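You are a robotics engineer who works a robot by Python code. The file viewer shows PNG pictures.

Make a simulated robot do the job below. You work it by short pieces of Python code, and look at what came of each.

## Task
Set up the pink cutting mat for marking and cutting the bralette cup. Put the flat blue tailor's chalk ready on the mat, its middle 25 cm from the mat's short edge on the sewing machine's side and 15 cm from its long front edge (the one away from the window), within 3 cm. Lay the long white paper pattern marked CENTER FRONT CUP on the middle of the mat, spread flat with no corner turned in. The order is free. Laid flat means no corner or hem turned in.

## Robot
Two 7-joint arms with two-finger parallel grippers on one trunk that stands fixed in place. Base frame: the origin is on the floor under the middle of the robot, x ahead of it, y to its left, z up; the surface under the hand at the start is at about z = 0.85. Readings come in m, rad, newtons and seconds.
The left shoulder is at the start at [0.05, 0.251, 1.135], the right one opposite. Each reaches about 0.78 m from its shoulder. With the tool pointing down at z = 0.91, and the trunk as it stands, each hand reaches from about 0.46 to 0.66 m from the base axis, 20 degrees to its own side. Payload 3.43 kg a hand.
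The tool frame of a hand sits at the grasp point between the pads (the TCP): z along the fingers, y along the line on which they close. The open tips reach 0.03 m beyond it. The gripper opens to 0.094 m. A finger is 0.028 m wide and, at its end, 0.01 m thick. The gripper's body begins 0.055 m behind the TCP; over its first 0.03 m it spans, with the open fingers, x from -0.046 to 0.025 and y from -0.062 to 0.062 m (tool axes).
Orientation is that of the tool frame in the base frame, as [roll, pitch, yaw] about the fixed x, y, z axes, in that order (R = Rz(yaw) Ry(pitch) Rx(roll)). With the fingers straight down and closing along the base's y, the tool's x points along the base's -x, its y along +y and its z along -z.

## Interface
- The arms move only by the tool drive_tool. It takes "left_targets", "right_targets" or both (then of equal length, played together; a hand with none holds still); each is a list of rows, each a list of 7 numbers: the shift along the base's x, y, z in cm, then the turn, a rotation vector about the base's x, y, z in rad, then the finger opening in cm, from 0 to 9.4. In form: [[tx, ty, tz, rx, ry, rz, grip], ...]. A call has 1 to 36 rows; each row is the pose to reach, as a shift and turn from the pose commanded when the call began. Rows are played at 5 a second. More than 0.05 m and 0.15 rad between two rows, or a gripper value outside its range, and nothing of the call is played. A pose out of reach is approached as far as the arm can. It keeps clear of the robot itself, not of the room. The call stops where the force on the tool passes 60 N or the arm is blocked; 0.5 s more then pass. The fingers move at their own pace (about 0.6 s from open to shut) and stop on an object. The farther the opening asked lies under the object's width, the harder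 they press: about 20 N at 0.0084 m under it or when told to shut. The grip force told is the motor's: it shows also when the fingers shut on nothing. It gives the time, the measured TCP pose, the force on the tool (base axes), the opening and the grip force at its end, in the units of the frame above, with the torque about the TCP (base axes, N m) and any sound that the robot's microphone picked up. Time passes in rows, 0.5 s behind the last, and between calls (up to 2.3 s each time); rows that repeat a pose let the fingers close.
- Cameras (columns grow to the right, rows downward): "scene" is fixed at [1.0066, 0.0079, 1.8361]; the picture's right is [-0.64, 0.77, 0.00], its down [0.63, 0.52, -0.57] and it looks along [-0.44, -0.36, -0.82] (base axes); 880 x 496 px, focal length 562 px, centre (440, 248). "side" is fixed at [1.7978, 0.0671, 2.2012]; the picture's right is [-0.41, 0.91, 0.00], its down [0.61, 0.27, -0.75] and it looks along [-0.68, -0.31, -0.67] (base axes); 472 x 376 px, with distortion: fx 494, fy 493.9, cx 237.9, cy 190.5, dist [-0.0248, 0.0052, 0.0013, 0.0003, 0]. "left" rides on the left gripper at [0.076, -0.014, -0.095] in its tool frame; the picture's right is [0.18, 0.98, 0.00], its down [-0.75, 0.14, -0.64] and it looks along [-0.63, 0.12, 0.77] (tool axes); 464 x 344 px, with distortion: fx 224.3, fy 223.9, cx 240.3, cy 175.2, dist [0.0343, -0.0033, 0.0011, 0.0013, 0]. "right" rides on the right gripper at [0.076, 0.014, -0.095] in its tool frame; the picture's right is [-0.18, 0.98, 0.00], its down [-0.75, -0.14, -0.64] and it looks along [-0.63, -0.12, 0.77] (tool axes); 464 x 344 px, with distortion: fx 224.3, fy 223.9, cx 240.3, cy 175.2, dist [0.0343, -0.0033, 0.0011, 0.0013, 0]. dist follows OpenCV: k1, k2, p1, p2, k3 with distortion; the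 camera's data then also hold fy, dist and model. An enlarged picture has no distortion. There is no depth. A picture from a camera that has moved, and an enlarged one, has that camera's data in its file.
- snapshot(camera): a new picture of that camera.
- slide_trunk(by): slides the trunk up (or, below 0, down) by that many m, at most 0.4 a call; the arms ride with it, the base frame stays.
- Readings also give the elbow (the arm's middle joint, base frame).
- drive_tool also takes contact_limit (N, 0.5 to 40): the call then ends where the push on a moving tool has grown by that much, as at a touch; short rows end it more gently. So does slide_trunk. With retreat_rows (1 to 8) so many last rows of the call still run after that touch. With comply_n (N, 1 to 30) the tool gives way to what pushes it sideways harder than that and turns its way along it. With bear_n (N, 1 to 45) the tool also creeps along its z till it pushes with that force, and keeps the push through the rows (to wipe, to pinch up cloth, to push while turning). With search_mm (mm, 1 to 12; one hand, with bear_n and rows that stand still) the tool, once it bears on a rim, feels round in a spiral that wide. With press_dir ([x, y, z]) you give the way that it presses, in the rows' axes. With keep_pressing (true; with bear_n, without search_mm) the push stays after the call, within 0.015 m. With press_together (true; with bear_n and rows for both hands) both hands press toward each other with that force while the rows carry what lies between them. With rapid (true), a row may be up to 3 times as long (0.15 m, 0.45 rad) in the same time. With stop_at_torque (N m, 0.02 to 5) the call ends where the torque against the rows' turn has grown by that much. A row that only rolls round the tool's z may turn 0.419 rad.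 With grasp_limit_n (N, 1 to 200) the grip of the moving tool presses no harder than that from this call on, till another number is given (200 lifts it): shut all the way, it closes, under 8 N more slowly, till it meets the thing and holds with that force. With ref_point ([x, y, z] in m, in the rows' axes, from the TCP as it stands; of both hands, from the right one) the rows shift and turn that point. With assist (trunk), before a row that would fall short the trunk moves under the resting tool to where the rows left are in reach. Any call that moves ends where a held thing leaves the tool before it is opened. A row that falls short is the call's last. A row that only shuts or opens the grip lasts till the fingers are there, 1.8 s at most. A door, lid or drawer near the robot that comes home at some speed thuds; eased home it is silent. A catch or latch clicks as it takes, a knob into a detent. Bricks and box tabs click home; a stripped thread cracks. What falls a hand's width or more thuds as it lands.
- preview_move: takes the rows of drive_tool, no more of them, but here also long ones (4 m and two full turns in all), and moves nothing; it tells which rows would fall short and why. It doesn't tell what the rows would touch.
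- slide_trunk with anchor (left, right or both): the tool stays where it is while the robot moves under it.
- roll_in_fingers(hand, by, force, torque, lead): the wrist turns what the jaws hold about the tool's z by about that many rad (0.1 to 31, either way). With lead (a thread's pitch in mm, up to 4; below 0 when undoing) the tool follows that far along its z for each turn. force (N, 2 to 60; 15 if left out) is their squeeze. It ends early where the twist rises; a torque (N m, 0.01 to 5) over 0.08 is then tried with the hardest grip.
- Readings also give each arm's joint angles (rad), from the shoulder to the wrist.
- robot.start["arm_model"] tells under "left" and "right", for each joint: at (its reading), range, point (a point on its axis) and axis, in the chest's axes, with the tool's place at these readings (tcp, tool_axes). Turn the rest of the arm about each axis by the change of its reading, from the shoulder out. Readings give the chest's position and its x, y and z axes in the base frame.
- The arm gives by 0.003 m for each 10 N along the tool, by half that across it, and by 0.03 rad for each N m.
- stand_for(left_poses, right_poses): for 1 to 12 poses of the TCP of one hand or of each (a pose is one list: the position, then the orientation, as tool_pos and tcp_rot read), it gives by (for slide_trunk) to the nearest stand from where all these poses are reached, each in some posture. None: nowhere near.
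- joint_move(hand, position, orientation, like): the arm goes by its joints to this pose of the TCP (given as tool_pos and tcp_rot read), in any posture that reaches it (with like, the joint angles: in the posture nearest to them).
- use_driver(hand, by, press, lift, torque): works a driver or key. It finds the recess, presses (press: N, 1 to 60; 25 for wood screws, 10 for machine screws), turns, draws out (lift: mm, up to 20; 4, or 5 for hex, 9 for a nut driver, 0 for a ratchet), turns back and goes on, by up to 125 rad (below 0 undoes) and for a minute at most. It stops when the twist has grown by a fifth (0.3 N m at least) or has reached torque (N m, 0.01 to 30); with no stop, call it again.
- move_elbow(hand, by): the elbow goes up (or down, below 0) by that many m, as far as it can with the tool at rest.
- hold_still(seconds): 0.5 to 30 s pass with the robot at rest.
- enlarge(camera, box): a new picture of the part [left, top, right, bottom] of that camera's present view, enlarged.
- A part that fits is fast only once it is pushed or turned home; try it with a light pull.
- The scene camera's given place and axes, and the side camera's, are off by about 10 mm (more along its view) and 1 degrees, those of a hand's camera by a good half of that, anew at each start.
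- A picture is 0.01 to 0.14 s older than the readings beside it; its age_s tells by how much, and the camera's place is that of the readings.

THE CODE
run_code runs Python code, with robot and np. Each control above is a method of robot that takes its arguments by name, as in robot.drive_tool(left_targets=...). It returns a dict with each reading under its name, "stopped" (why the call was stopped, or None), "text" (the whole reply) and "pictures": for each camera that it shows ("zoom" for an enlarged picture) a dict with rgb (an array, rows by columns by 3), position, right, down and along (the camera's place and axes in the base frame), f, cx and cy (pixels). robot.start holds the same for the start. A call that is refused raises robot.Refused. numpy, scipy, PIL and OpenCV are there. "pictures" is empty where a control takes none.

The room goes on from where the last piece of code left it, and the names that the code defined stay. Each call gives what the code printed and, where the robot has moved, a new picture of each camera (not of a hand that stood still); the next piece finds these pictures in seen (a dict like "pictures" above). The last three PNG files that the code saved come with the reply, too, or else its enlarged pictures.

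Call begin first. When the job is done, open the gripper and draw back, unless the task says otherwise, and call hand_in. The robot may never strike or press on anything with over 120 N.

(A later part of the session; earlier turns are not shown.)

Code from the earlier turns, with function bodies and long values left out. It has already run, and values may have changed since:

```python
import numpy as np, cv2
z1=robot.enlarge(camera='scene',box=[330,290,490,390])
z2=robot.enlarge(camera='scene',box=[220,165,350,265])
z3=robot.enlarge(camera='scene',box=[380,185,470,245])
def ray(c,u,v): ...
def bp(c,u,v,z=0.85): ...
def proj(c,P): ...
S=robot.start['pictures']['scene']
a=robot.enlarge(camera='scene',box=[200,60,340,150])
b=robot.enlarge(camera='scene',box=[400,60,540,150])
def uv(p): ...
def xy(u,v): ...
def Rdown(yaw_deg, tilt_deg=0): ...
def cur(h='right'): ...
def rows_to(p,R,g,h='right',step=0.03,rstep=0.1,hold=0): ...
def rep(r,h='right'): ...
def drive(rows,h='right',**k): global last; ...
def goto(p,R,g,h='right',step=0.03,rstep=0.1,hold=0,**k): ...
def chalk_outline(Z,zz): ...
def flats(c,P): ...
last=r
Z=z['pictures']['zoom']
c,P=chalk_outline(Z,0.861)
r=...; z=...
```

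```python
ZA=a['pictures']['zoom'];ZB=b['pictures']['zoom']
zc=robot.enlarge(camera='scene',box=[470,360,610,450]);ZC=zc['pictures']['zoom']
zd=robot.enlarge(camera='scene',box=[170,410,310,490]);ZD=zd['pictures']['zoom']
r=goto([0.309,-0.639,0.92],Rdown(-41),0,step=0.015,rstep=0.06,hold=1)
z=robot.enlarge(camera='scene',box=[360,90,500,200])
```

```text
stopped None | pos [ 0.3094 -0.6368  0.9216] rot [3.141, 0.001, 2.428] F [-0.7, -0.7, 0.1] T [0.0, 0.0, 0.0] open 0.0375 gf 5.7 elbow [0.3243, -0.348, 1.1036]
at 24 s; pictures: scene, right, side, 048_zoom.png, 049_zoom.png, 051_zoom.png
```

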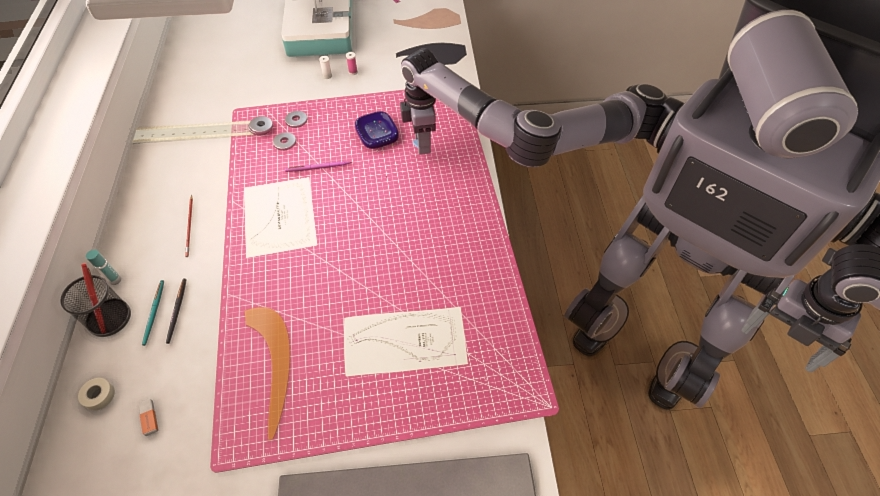

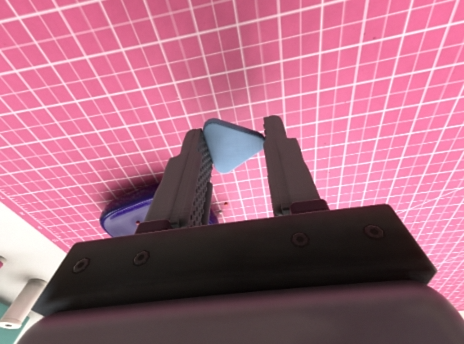

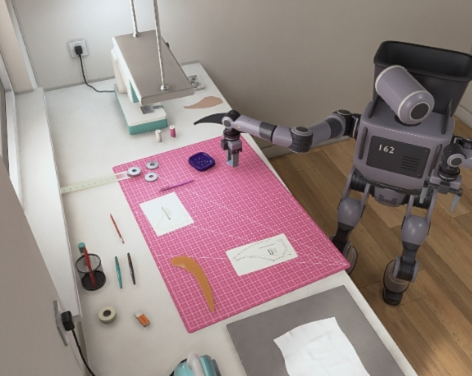

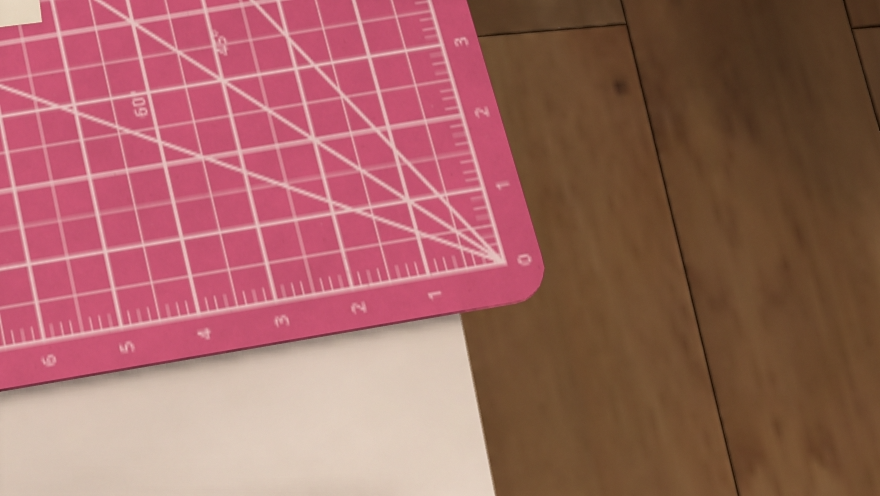

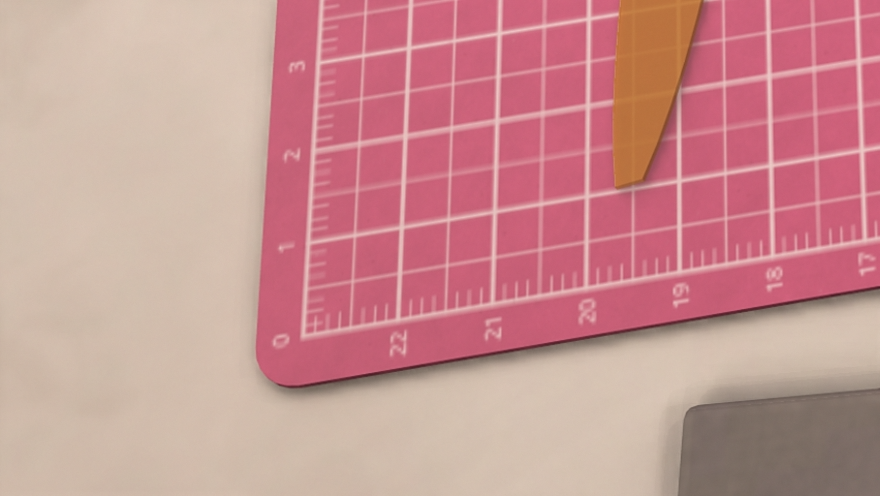

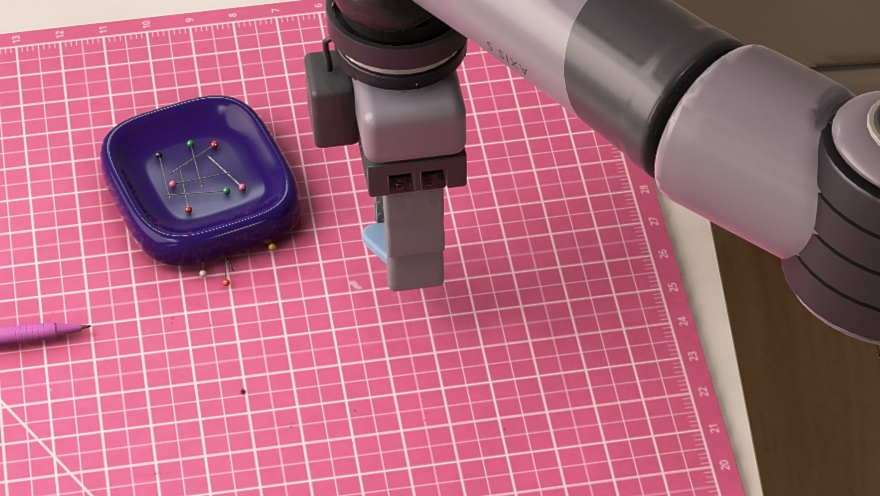

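```python
def z2s(Z,u,v):
    return np.array([S['cx']+S['f']*(u-Z['cx'])/Z['f'],S['cy']+S['f']*(v-Z['cy'])/Z['f']])
print(np.allclose(ZA['along'],S['along']))
I=0.0254
img=np.array([z2s(ZB,383,146),z2s(ZA,260,284),z2s(ZC,504,262),z2s(ZD,303,337)])
matp=np.array([[.5,.5],[.5,23.5],[35.5,.5],[35.5,23.5]])*I
for p in img: print(bp(S,*p,0.854))
Q=np.array([bp(S,*p,0.854) for p in img]); print(np.linalg.norm(Q[0]-Q[1])/I,np.linalg.norm(Q[2]-Q[3])/I,np.linalg.norm(Q[0]-Q[2])/I,np.linalg.norm(Q[1]-Q[3])/I)
# mat frame (u,v,w): u x v = -z, so use (v,u,z) as right-handed
obj=np.c_[matp[:,1],matp[:,0],np.zeros(4)]
K=np.array([[S['f'],0,S['cx']],[0,S['f'],S['cy']],[0,0,1]])
ok,rv,tv=cv2.solvePnP(obj,img,K,None,flags=cv2.SOLVEPNP_IPPE); rv,tv=cv2.solvePnPRefineLM(obj,img,K,None,rv,tv)
print(cv2.projectPoints(obj,rv,tv,K,None)[0][:,0]-img)
Rm=cv2.Rodrigues(rv)[0]; Cm=(-Rm.T@tv).ravel(); print('cam in mat',Cm)
def s2m(px,h=0):
    d=Rm.T@np.array([(px[0]-S['cx'])/S['f'],(px[1]-S['cy'])/S['f'],1]); q=Cm+d*(h-Cm[2])/d[2]; return np.array([q[1],q[0]])
def m2s(u,v,h=0): return cv2.projectPoints(np.array([[v,u,h]],float),rv,tv,K,None)[0][0,0]
def chalk_m(Z,h=0.007):
    im=Z['rgb'].astype(int)
    m=((im[...,2]>im[...,0]+15)&(im[...,2]>150)&(im[...,1]>130)).astype(np.uint8)
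    m=cv2.morphologyEx(m,cv2.MORPH_OPEN,np.ones((3,3)))
    cn=max(cv2.findContours(m,cv2.RETR_EXTERNAL,cv2.CHAIN_APPROX_NONE)[0],key=cv2.contourArea)
    M=cv2.moments(cn); return s2m(z2s(Z,M['m10']/M['m00'],M['m01']/M['m00']),h)
m1=chalk_m(z3['pictures']['zoom']); print('chalk at start in mat',m1)
Z29=z2s
Z=z1['pictures']['zoom']
pap0=np.array([s2m(z2s(Z,*p)) for p in [(115,139),(691,84),(726,367),(122,428)]]); print(pap0,pap0.mean(0))
Z=z2['pictures']['zoom']
side0=np.array([s2m(z2s(Z,*p)) for p in [(237,113),(559,61),(600,398),(249,460)]]); print(side0)
# mat edge directions from the hand camera
Zh=seen['right']
U=(Q[2]-Q[0]+Q[3]-Q[1])[:2];U/=np.linalg.norm(U);V=np.array([U[1],-U[0]]);print(U,V)
A=np.array([0.450,-0.517])-m1[0]*U-m1[1]*V; print(A,'chalk target',xy(.25,.15),'mid',xy(.4572,.3048))
```

```text
True
[ 0.0403 -0.721   0.854 ]
[ 0.4799 -1.1002  0.854 ]
[ 0.619  -0.0544  0.854 ]
[ 1.0577 -0.4336  0.854 ]
22.857857782677353 22.829127096196807 34.75549309647676 34.72883360705896
[[-0.1809 -0.052 ]
 [ 0.0903  0.0117]
 [ 0.0712  0.1075]
 [-0.0123 -0.0765]]
cam in mat [0.2638 1.2044 0.989 ]
chalk at start in mat [0.4382 0.1775]
[[0.6592 0.3659]
 [0.6732 0.1352]
 [0.7948 0.1448]
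 [0.7809 0.3718]] [0.7271 0.2544]
[[0.2803 0.572 ]
 [0.273  0.4222]
 [0.4732 0.4114]
 [0.4806 0.561 ]]
[0.6553 0.7554] [ 0.7554 -0.6553]
[ 0.0287 -0.7317] chalk target [ 0.3059 -0.6412] mid [ 0.5586 -0.5861]
at 24 s; pictures: none, as the robot has not moved
```

```python
t=xy(.25,.15)+0.004*U
r=goto([t[0],t[1],0.893],Rdown(-41),0,step=0.01,hold=1)
r=goto([t[0],t[1],0.882],Rdown(-41),0,step=0.0015,contact_limit=2)
z=robot.enlarge(camera='right',box=[140,70,340,220])
```

```text
stopped None | pos [ 0.3084 -0.6392  0.8934] rot [3.141, 0.001, 2.428] F [-0.3, -0.3, 1.2] T [0.0, 0.03, 0.01] open 0.0375 gf 6.1 elbow [0.3283, -0.3499, 1.088]
stopped stopped in row 7 (right hand): the force on the tool changed by as much as was asked; the commanded pose now lies on the row's line, as far along as the tool got | pos [ 0.3072 -0.6386  0.8855] rot [3.141, 0.0, 2.419] F [0.4, 0.1, 0.1] T [0.01, -0.01, -0.02] open 0.0375 gf 5.8 elbow [0.3247, -0.3506, 1.0849]
at 27 s; pictures: scene, right, side, 055_zoom.png
```

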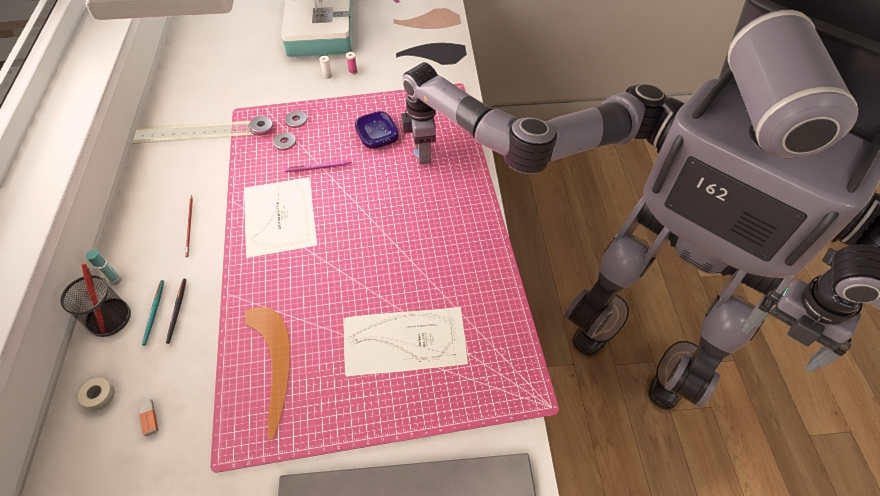

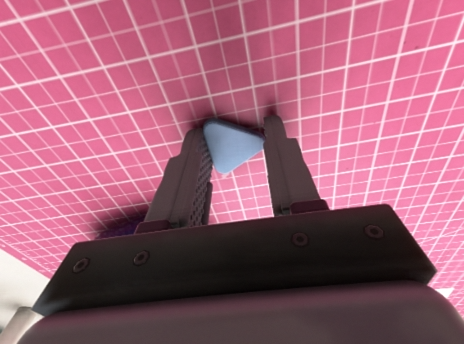

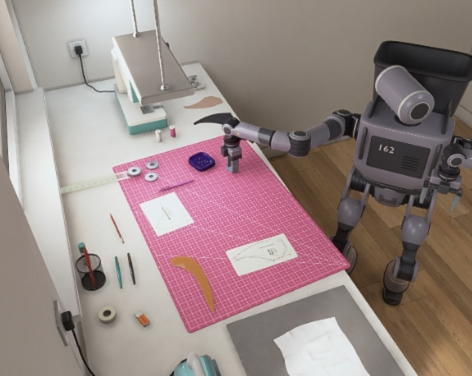

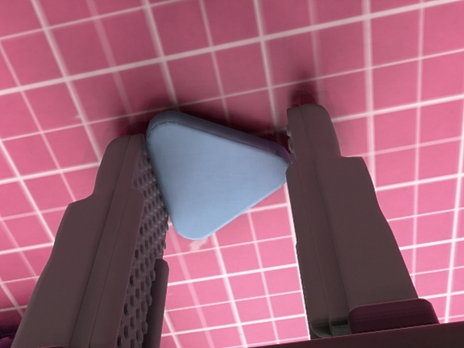

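```python
r=drive([[0,0,0,0,0,0,5.5]]*5)
p,R=cur()
r=goto(p+[0,0,0.07],None,5.5,step=0.015)
t=xy(0.73,0.17)
rows=rows_to([t[0],t[1],0.96],Rdown(-41),5.5)
print(robot.preview_move(right_targets=rows)['text'])
r=drive(rows)
z=robot.enlarge(camera='scene',box=[370,120,470,190]); print('chalk',chalk_m(z['pictures']['zoom']))
z=robot.enlarge(camera='right',box=[90,20,390,245])
z=robot.enlarge(camera='side',box=[210,220,310,290])
```

```text
stopped None | pos [ 0.3072 -0.6386  0.8855] rot [3.141, 0.0, 2.419] F [0.4, 0.0, 0.8] T [0.02, 0.03, 0.02] open 0.0556 gf 0.2 elbow [0.3247, -0.3506, 1.0849]
stopped None | pos [ 0.3072 -0.6395  0.9548] rot [3.141, 0.0, 2.419] F [-0.7, 0.5, 0.6] T [-0.02, 0.01, -0.01] open 0.0556 gf 0.0 elbow [0.3195, -0.3534, 1.1174]
right hand would fall short: row 12, 13, 14, 15, 16 (row 12: joint 7 at its end (1 is at the shoulder); short by 0.019 m and 0.0 rad; the last pose is in reach with the trunk moved by 0.1 m; with assist the robot looks for a place from which the rows are in reach)
stopped None | pos [ 0.5407 -0.3894  0.96  ] rot [-3.138, -0.002, 2.436] F [-1.1, 0.3, -0.1] T [-0.01, -0.02, -0.01] open 0.0556 gf 0.1 elbow [0.342, -0.1985, 1.0724]
chalk [0.2477 0.1495]
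at 32 s; pictures: scene, right, side, 061_zoom.png, 062_zoom.png, 063_zoom.png
```

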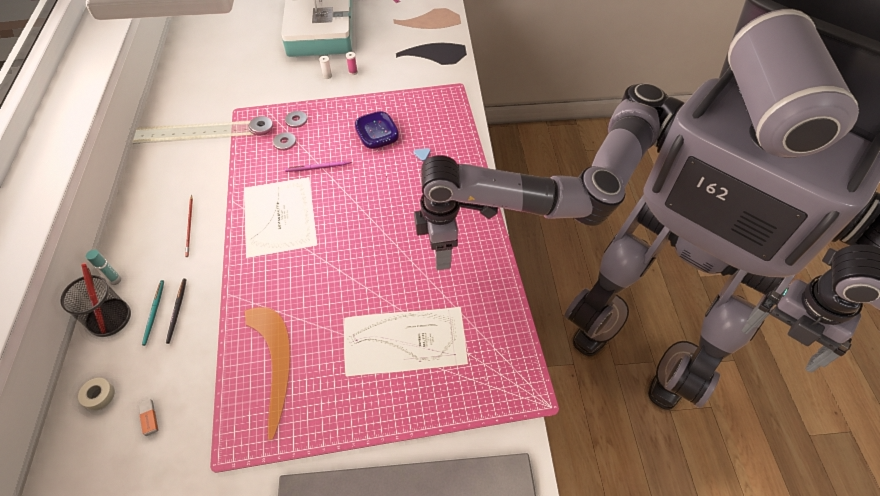

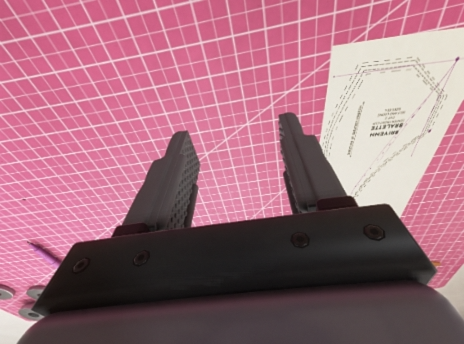

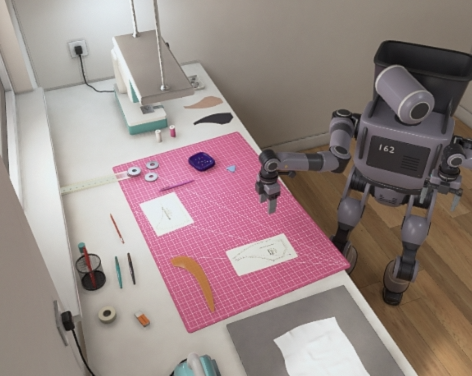

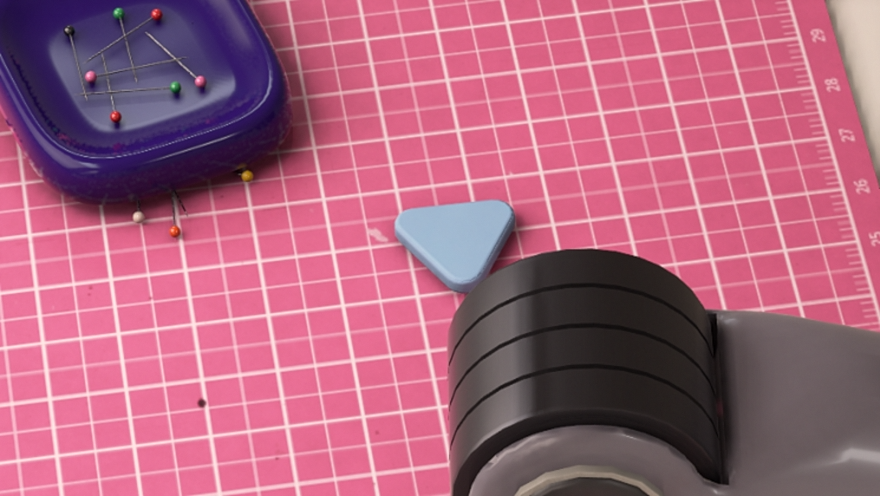

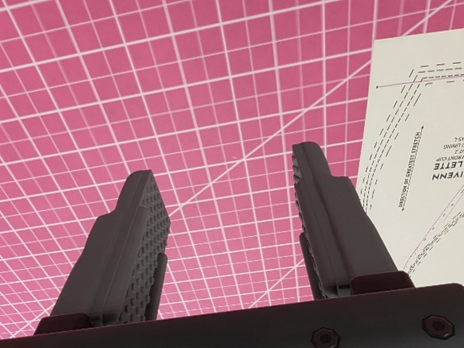

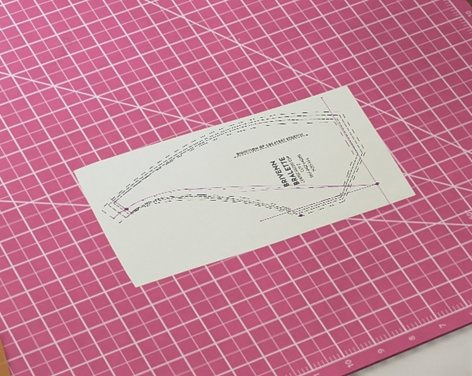

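```python
print(last['right_joint angles'])
def tcp_for(u,v,R,h=0.0):
    # TCP so that the lowest tip edge is at mat (u,v), h above the mat
    t=xy(u,v); zt=R.apply([0,0,1]); xt=R.apply([1,0,0])
    sx=-np.sign(xt[2]) if abs(xt[2])>0.02 else 0
    off=R.apply([0.012*sx,0,0.03])
    return np.array([t[0],t[1],0.854+h])-off
for (u,v,yaw,tilt) in [(0.72,0.175,-10,0),(0.72,0.175,0,0),(0.72,0.19,-10,15),(0.72,0.21,-10,20),(0.72,0.25,-10,30),(0.457,0.275,0,0),(0.457,0.275,-41,0),(0.457,0.305,-35,20),(0.457,0.26,49,0),(0.457,0.305,10,25),(0.47,0.2,-41,0)]:
    R=Rdown(yaw,tilt); P=tcp_for(u,v,R)
    print((u,v,yaw,tilt),P,robot.preview_move(right_targets=rows_to(P,R,6))['text'])
```

```text
[1.662, -0.246, 1.316, 1.08, 1.618, 1.857, 3.009]
(0.72, 0.175, -10, 0) [ 0.6327 -0.3025  0.884 ] right hand would fall short: row 6 (row 6: joint 7 at its end (1 is at the shoulder); short by 0.018 m and 0.052 rad; another posture of the arm reaches the last pose; with assist the robot looks for a place from which the rows are in reach)
(0.72, 0.175, 0, 0) [ 0.6327 -0.3025  0.884 ] every row is in reach
(0.72, 0.19, -10, 15) [ 0.6478 -0.313   0.8861] every row is in reach
(0.72, 0.21, -10, 20) [ 0.6602 -0.3256  0.8863] every row is in reach
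(0.72, 0.25, -10, 30) [ 0.6848 -0.3508  0.886 ] every row is in reach
(0.457, 0.275, 0, 0) [ 0.5359 -0.5667  0.884 ] every row is in reach
(0.457, 0.275, -41, 0) [ 0.5359 -0.5667  0.884 ] right hand would fall short: row 7 (row 7: joint 7 at its end (1 is at the shoulder); short by 0.018 m and 0.0 rad; another posture of the arm reaches the last pose; with assist the robot looks for a place from which the rows are in reach)
(0.457, 0.305, -35, 20) [ 0.5594 -0.5869  0.8863] every row is in reach
(0.457, 0.26, 49, 0) [ 0.5246 -0.5569  0.884 ] every row is in reach
(0.457, 0.305, 10, 25) [ 0.5568 -0.5867  0.8863] every row is in reach
(0.47, 0.2, -41, 0) [ 0.4878 -0.5077  0.884 ] every row is in reach
at 32 s; pictures: scene, side
```

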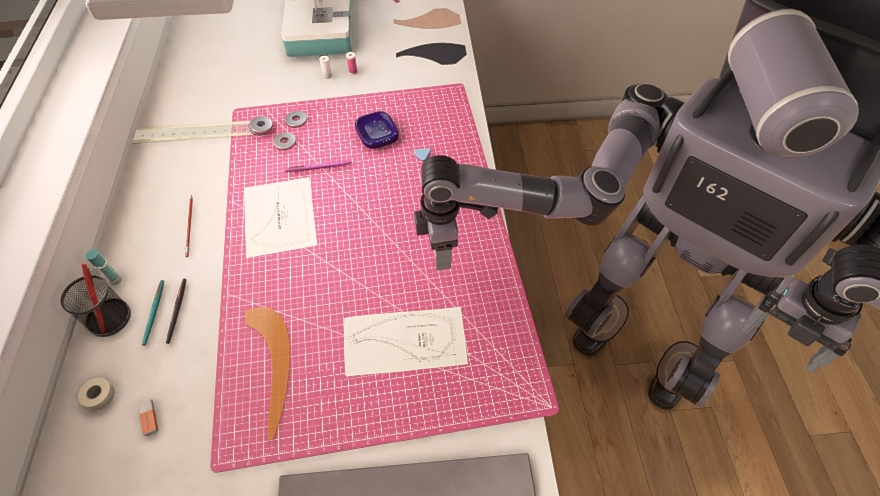

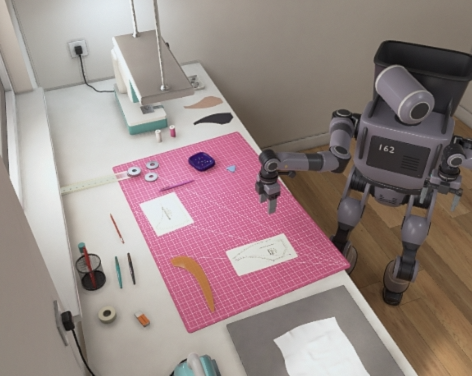

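```python
R=Rdown(5); P=tcp_for(0.722,0.177,R,0.025)
rows=rows_to(P,R,4.0,step=0.02,rstep=0.08,hold=1)
pv=robot.preview_move(right_targets=rows)['text']; print(pv)
if 'every row' in pv:
    r=drive(rows,grasp_limit_n=200); print(r['right_joint angles'],r['chest position'])
    z=robot.enlarge(camera='scene',box=[330,280,490,390])
```

```text
right hand would fall short: row 10, 11 (row 10: joint 4 at its end (1 is at the shoulder); short by 0.008 m and 0.035 rad; no clear posture reaches the last pose from here; it does with the tool turned by [0.017, -0.262, 0.0] rad about the base axes; with assist the robot looks for a place from which the rows are in reach)
at 32 s; pictures: scene, side
```

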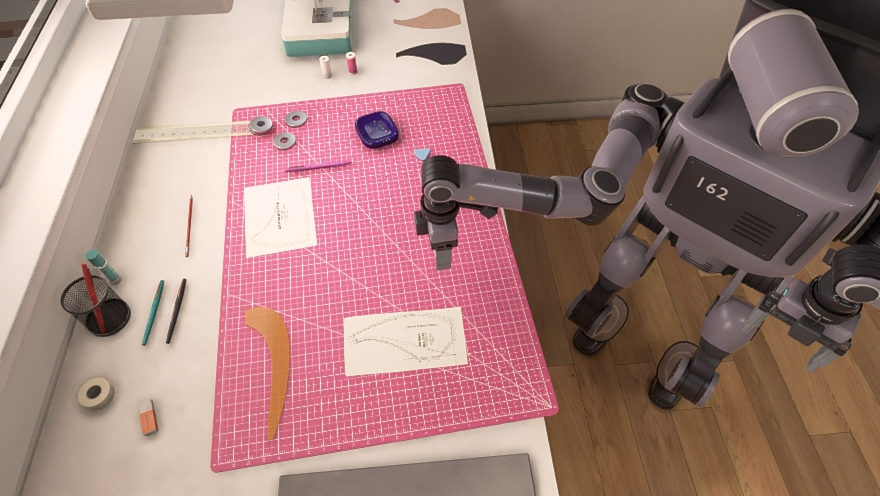

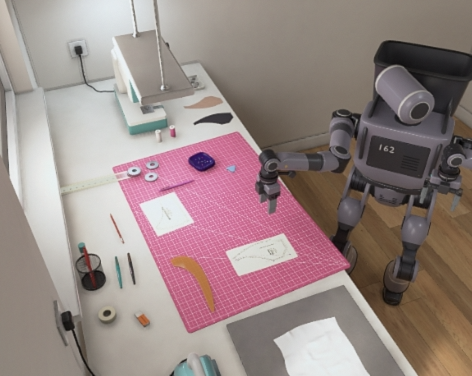

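```python
R=Rdown(-10,15); P=tcp_for(0.722,0.185,R,0.02)
rows=rows_to(P,R,5.0,step=0.02,rstep=0.08,hold=1)
pv=robot.preview_move(right_targets=rows)['text']; print(pv)
if 'every row' in pv:
    r=drive(rows,grasp_limit_n=200); print(r['right_joint angles'],r['chest position'])
    z=robot.enlarge(camera='scene',box=[330,280,490,390])
```

```text
every row is in reach
stopped None | pos [ 0.6453 -0.3087  0.9062] rot [3.139, 0.265, 2.968] F [-0.5, -0.8, 0.3] T [0.0, 0.01, -0.01] open 0.0506 gf 0.1 elbow [0.3355, -0.1801, 1.0415]
[1.574, -0.312, 1.344, 0.838, 1.81, 1.492, 2.805] [0.0002, 0.0001, 1.0379]
at 35 s; pictures: scene, right, side, 081_zoom.png
```

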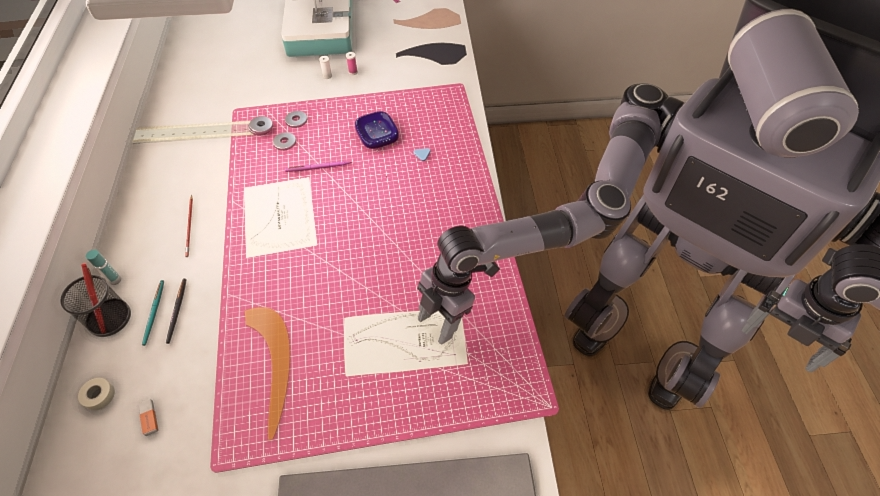

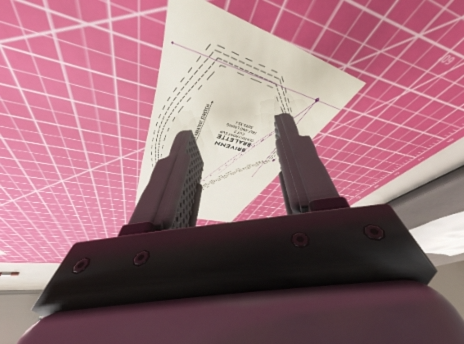

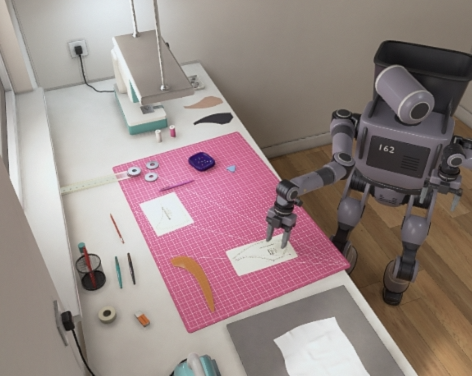

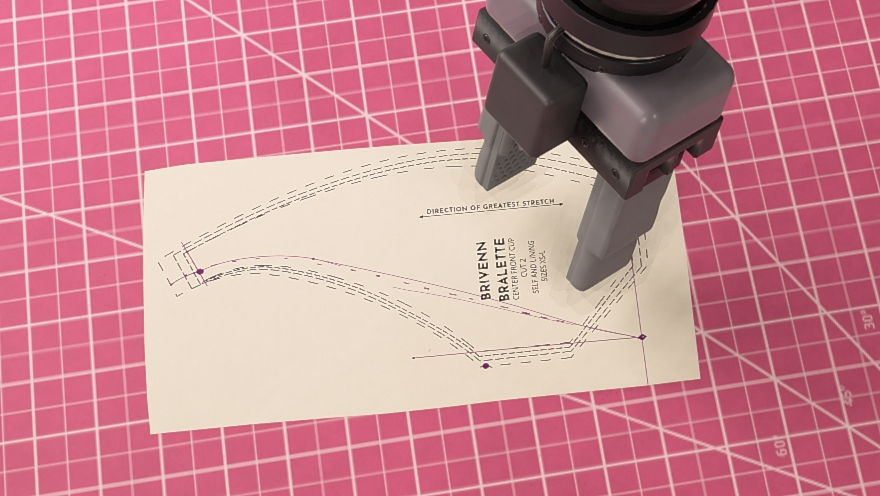

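```python
r=drive([[0,0,-0.5*(i+1),0,0,0,5.0] for i in range(2)])
r=drive([[0,0,-0.15*(i+1),0,0,0,5.0] for i in range(10)],contact_limit=2)
z=robot.enlarge(camera='right',box=[110,20,370,215])
d=-U*3.0
rows=[[0,0,0,0,0,0,5.0]]*4+[[d[0]*(i+1)/8,d[1]*(i+1)/8,0,0,0,0,5.0] for i in range(8)]
r=drive(rows,bear_n=3,press_dir=[0,0,-1]); print(r['text'].split('chest axes')[-1])
z=robot.enlarge(camera='right',box=[110,20,370,215])
z=robot.enlarge(camera='scene',box=[330,280,490,390])
```

```text
stopped None | pos [ 0.6459 -0.3094  0.8958] rot [3.139, 0.265, 2.968] F [0.1, -0.6, -0.4] T [-0.01, -0.03, 0.0] open 0.0506 gf 0.1 elbow [0.3391, -0.1786, 1.0385]
stopped stopped in row 9 (right hand): the force on the tool changed by as much as was asked; the commanded pose now lies on the row's line, as far along as the tool got | pos [ 0.6473 -0.3081  0.8865] rot [3.139, 0.263, 2.968] F [-0.6, 0.4, -0.2] T [-0.02, -0.01, 0.0] open 0.0506 gf 0.1 elbow [0.3393, -0.1809, 1.0321]
stopped None | pos [ 0.6271 -0.3327  0.8873] rot [3.14, 0.269, 2.969] F [0.6, 0.8, 2.6] T [0.0, -0.02, -0.03] open 0.0506 gf 0.1 elbow [0.337, -0.1689, 1.0316]
: [[1.0, 0.0, 0.0003], [0.0, 1.0, -0.0003], [-0.0003, 0.0003, 1.0]]
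at 41 s; pictures: scene, right, side, 085_zoom.png, 087_zoom.png, 088_zoom.png
```

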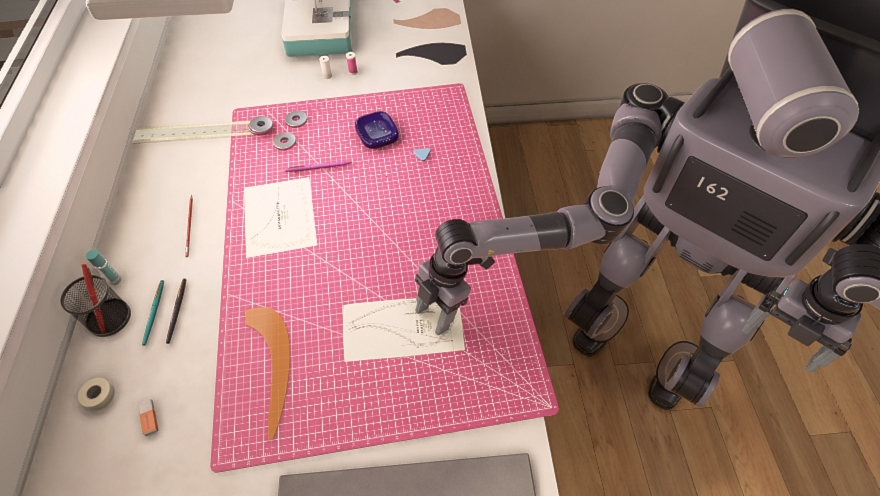

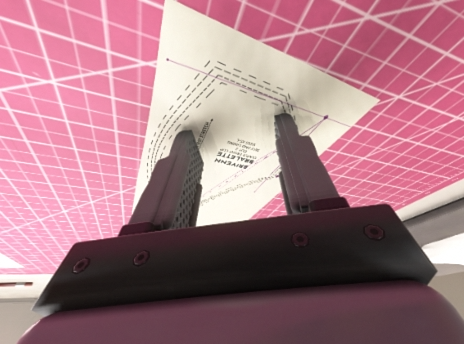

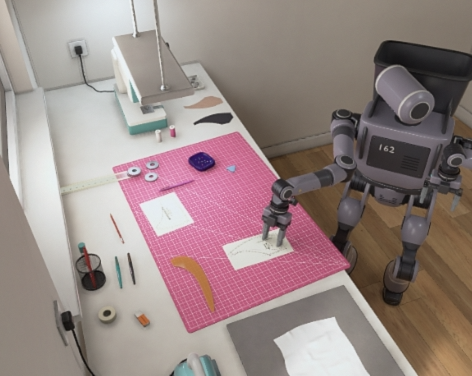

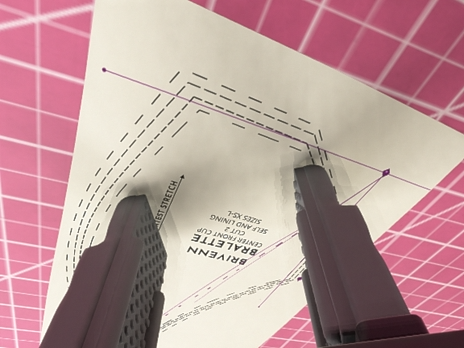

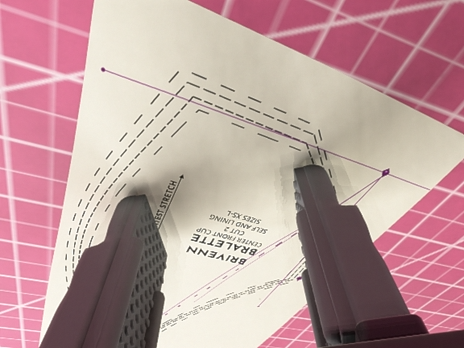

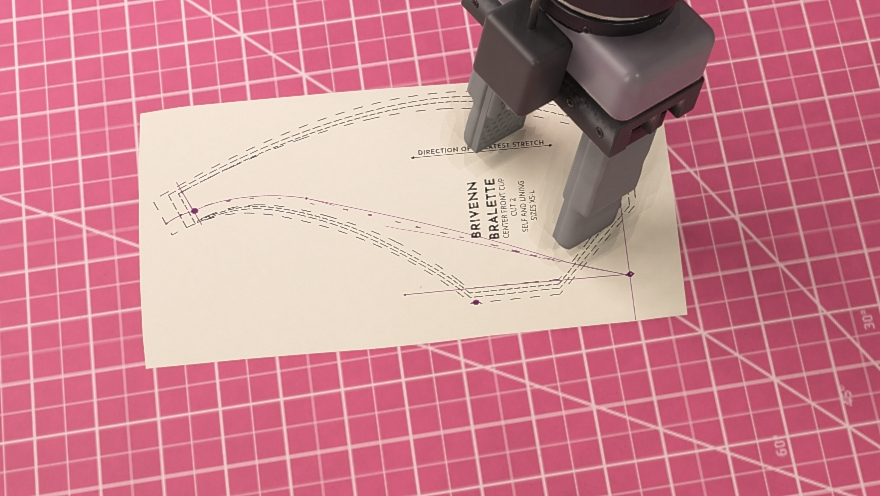

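```python
d=(-0.24*U-0.015*V)*100
n=30
rows=[[0,0,0,0,0,0,5.0]]*2+[[d[0]*(i+1)/n,d[1]*(i+1)/n,0,0,0,0,5.0] for i in range(n)]+[[d[0],d[1],0,0,0,0,5.0]]
pv=robot.preview_move(right_targets=rows)['text']; print(pv)
if 'every row' in pv:
    r=drive(rows,bear_n=3,press_dir=[0,0,-1])
    z=robot.enlarge(camera='right',box=[110,20,370,215])
    z=robot.enlarge(camera='scene',box=[290,160,470,280])
```

```text
every row is in reach
stopped None | pos [ 0.4582 -0.5018  0.886 ] rot [3.141, 0.265, 2.97] F [1.0, 0.7, 2.0] T [0.0, 0.02, 0.01] open 0.0506 gf 0.1 elbow [0.3446, -0.2161, 1.0276]
at 47 s; pictures: scene, right, side, 092_zoom.png, 093_zoom.png
```

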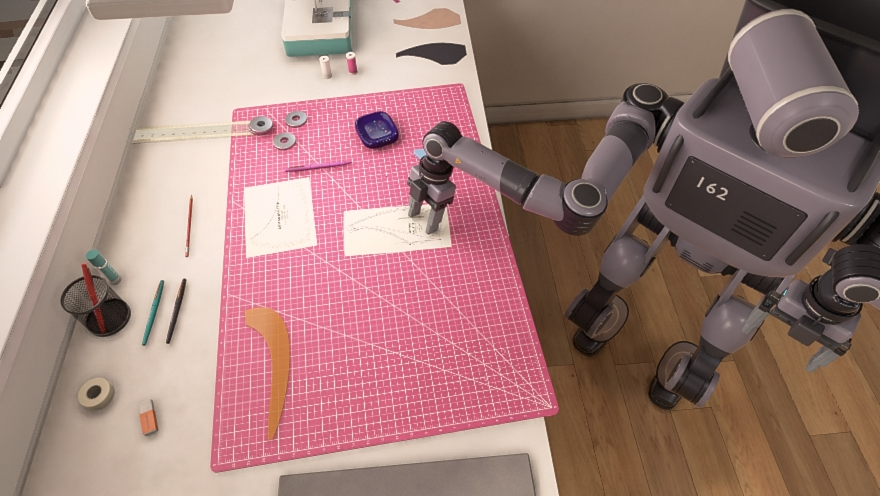

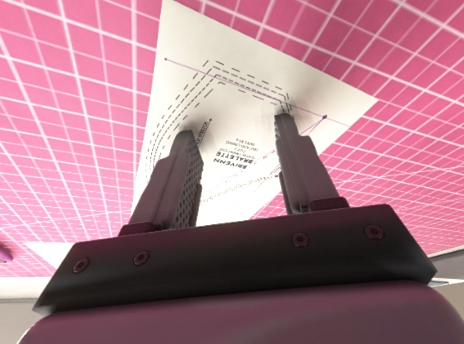

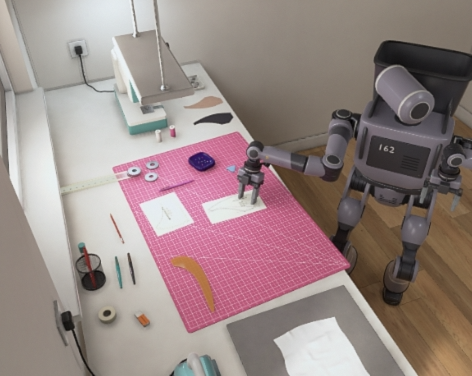

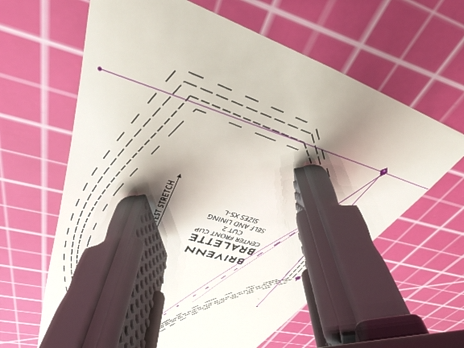

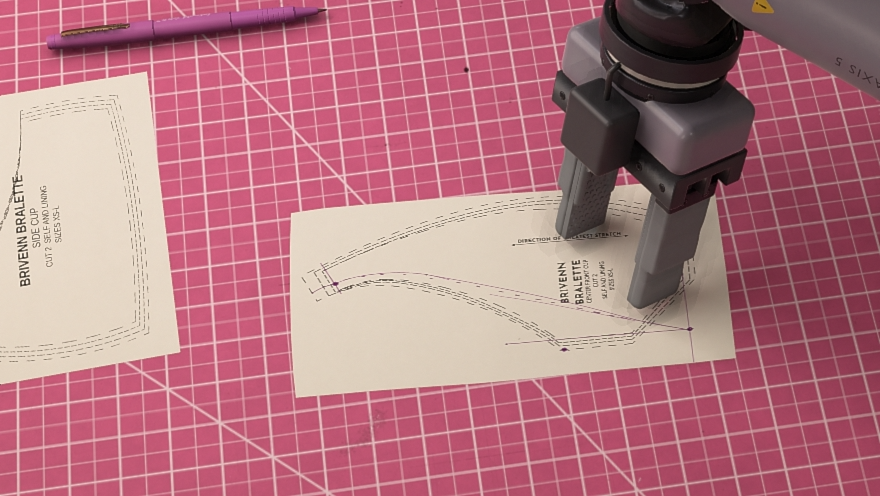

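```python
Z=z['pictures']['zoom']
pc=np.array([s2m(z2s(Z,*p)) for p in [(291,213),(296,397),(735,358)]]); print(pc)
ctr=(pc[0]+pc[2])/2; e=pc[1]-pc[2]; print('centre',ctr,'angle from V',np.degrees(np.arctan2(e[0],e[1])))
r=drive([[0,0,0.5*(i+1),0,0,0,5.0] for i in range(7)])
ang=np.degrees(np.arctan2(e[0],e[1])); el=e/np.linalg.norm(e); ew=np.array([el[1],-el[0]])
pp=ctr+0.036*ew
R=Rdown(49+ang); P=tcp_for(pp[0],pp[1],R,0.025)
rows=rows_to(P,R,6.0,step=0.015,rstep=0.08,hold=1)
pv=robot.preview_move(right_targets=rows)['text']; print(pv)
if 'every row' in pv:
    r=drive(rows); print(r['right_joint angles'])
    z=robot.enlarge(camera='scene',box=[290,160,470,280])
```

```text
[[0.3899 0.3482]
 [0.5114 0.3541]
 [0.5253 0.1272]]
centre [0.4576 0.2377] angle from V -3.48574455137824
stopped None | pos [ 0.4579 -0.5044  0.9198] rot [-3.14, 0.265, 2.968] F [0.4, 0.1, 0.2] T [0.02, -0.03, 0.0] open 0.0506 gf 0.1 elbow [0.3487, -0.2201, 1.0449]
every row is in reach
stopped None | pos [ 0.534  -0.5147  0.9087] rot [3.141, -0.008, -2.349] F [0.4, 0.8, 0.2] T [-0.02, 0.02, 0.04] open 0.0605 gf 0.0 elbow [0.3428, -0.308, 1.0483]
[1.593, 0.12, 1.326, 0.787, 1.721, 1.758, 1.454]
at 52 s; pictures: scene, right, side, 098_zoom.png
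```

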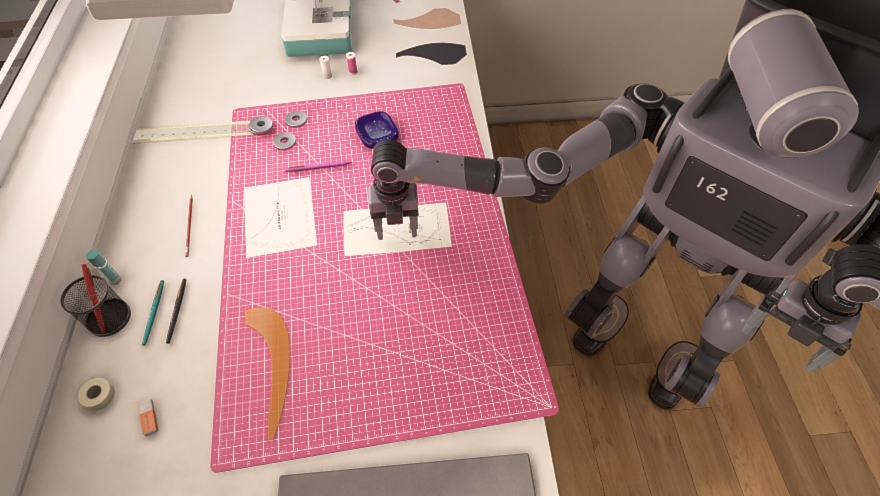

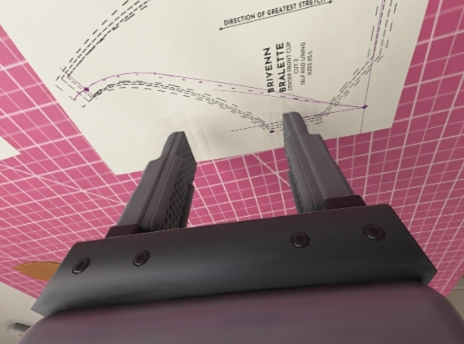

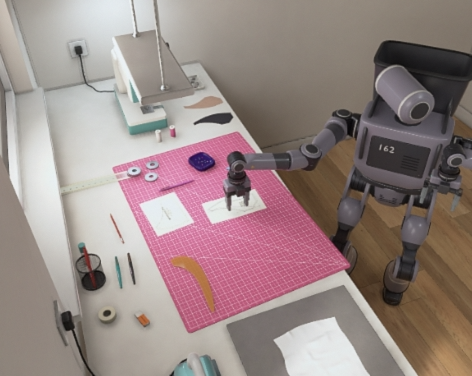

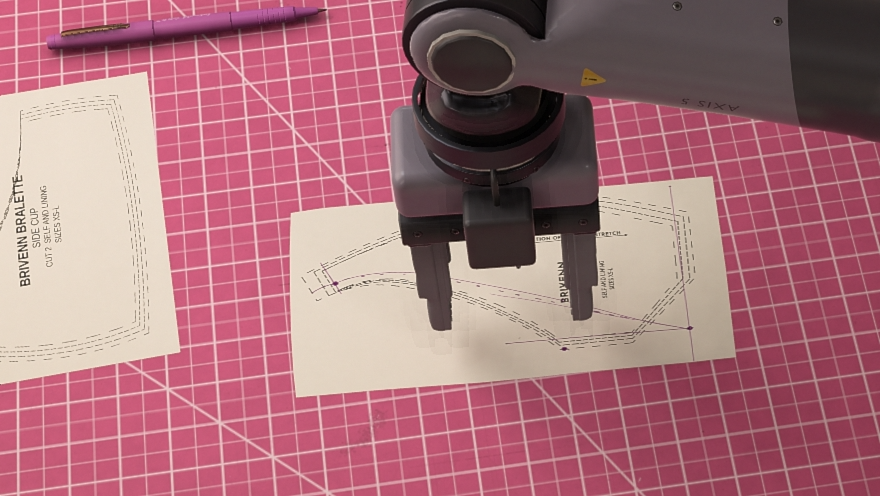

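```python
r=drive([[0,0,-0.5*(i+1),0,0,0,6.0] for i in range(3)])
r=drive([[0,0,-0.15*(i+1),0,0,0,6.0] for i in range(10)],contact_limit=2)
z=robot.enlarge(camera='right',box=[60,0,420,230])
p,R=cur(); c0=xy(*ctr); off=p[:2]-c0; print(off)
th=np.radians(90-ang); n=30
rows=[[0,0,0,0,0,0,6.0]]*4
for i in range(n):
    t=th*(i+1)/n; Rz=np.array([[np.cos(t),-np.sin(t)],[np.sin(t),np.cos(t)]])
    d=(Rz@off-off+V*0.012*(i+1)/n)*100
    rows.append([d[0],d[1],0,0,0,t,6.0])
rows.append(rows[-1])
pv=robot.preview_move(right_targets=rows)['text']; print(pv)
if 'every row' in pv:
    r=drive(rows,bear_n=3.5); print(r['right_joint angles'])
    z=robot.enlarge(camera='right',box=[60,0,420,230])
    z=robot.enlarge(camera='scene',box=[280,160,500,300])
```

```text
stopped None | pos [ 0.534  -0.5159  0.8953] rot [3.14, -0.004, -2.351] F [-0.9, 0.6, -0.6] T [-0.02, -0.05, 0.01] open 0.0605 gf 0.0 elbow [0.3438, -0.3056, 1.0425]
stopped stopped in row 10 (right hand): the force on the tool changed by as much as was asked; the commanded pose now lies on the row's line, as far along as the tool got | pos [ 0.5337 -0.5159  0.8843] rot [3.14, -0.004, -2.351] F [0.0, -0.1, 0.2] T [0.0, -0.01, 0.01] open 0.0605 gf 0.1 elbow [0.3425, -0.3018, 1.0351]
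[0.0255 0.0259]
every row is in reach
stopped None | pos [ 0.4896 -0.5249  0.8837] rot [-3.141, 0.0, -0.713] F [0.6, 0.8, 3.3] T [0.03, -0.01, -0.04] open 0.0603 gf 0.2 elbow [0.3445, -0.2815, 1.019]
[1.489, 0.037, 1.3, 1.103, 1.772, 1.777, -0.394]
at 63 s; pictures: scene, right, side, 102_zoom.png, 105_zoom.png, 106_zoom.png
```

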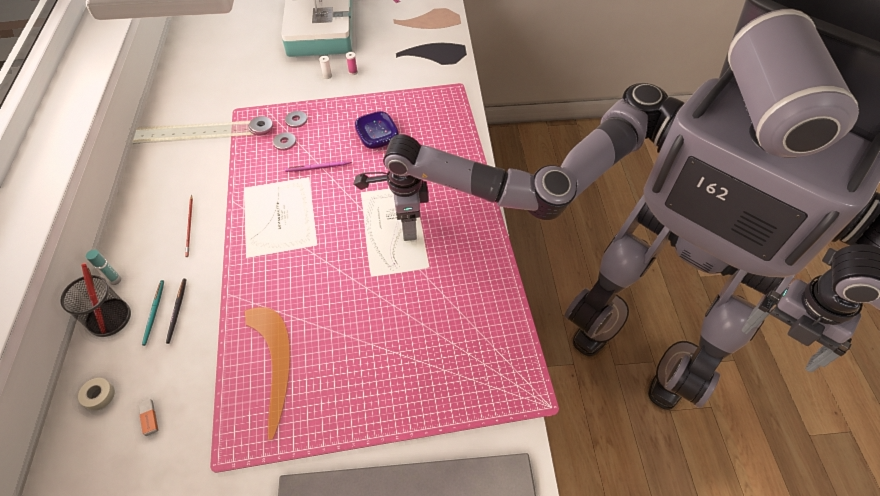

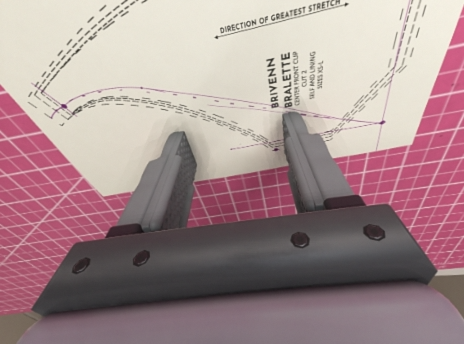

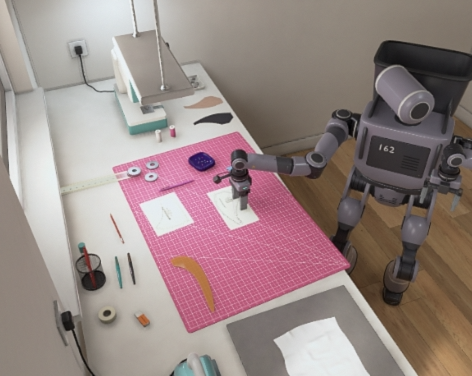

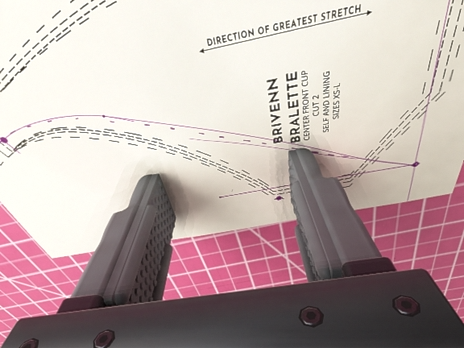

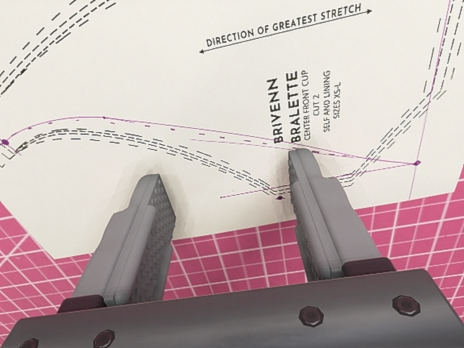

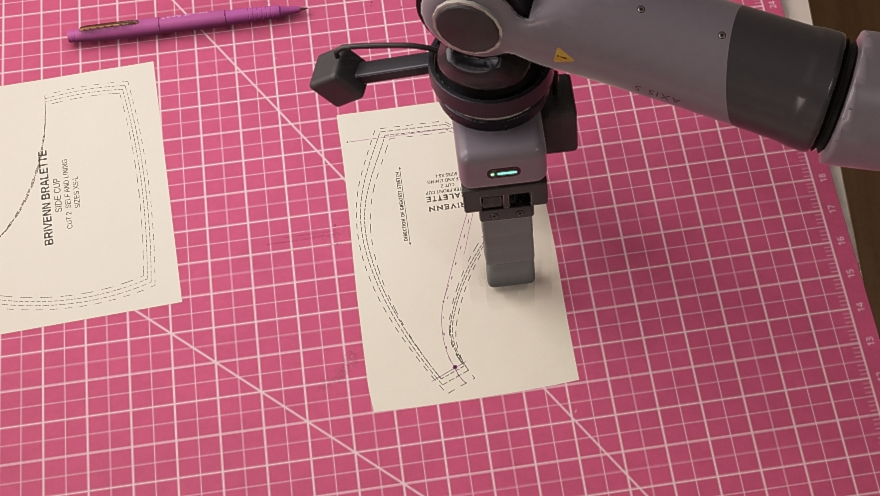

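```python
Z=z['pictures']['zoom']
pc=np.array([s2m(z2s(Z,*p)) for p in [(337,115),(373,412),(579,379)]]); print(pc)
ctr=(pc[0]+pc[2])/2; print(ctr)
dm=np.array([.4572,.3048])-ctr; d=(dm[0]*U+dm[1]*V)*100; print(d)
n=14
rows=[[0,0,0,0,0,0,6.0]]*2+[[d[0]*(i+1)/n,d[1]*(i+1)/n,0,0,0,0,6.0] for i in range(n)]; rows.append(rows[-1])
pv=robot.preview_move(right_targets=rows)['text']; print(pv)
if 'every row' in pv and np.linalg.norm(d)<7:
    r=drive(rows,bear_n=3); print(r['right_joint angles'])
    z=robot.enlarge(camera='scene',box=[280,160,500,300])
```

```text
[[0.3402 0.3057]
 [0.5712 0.3046]
 [0.5687 0.1822]]
[0.4545 0.2439]
[ 4.7761 -3.782 ]
every row is in reach
stopped None | pos [ 0.5368 -0.5633  0.8841] rot [-3.141, 0.001, -0.713] F [0.2, 0.2, 1.5] T [0.06, 0.01, 0.01] open 0.0603 gf 0.1 elbow [0.3223, -0.3742, 1.0494]
[1.58, 0.356, 1.319, 0.447, 1.791, 1.686, -0.077]
at 66 s; pictures: scene, right, side, 110_zoom.png
```

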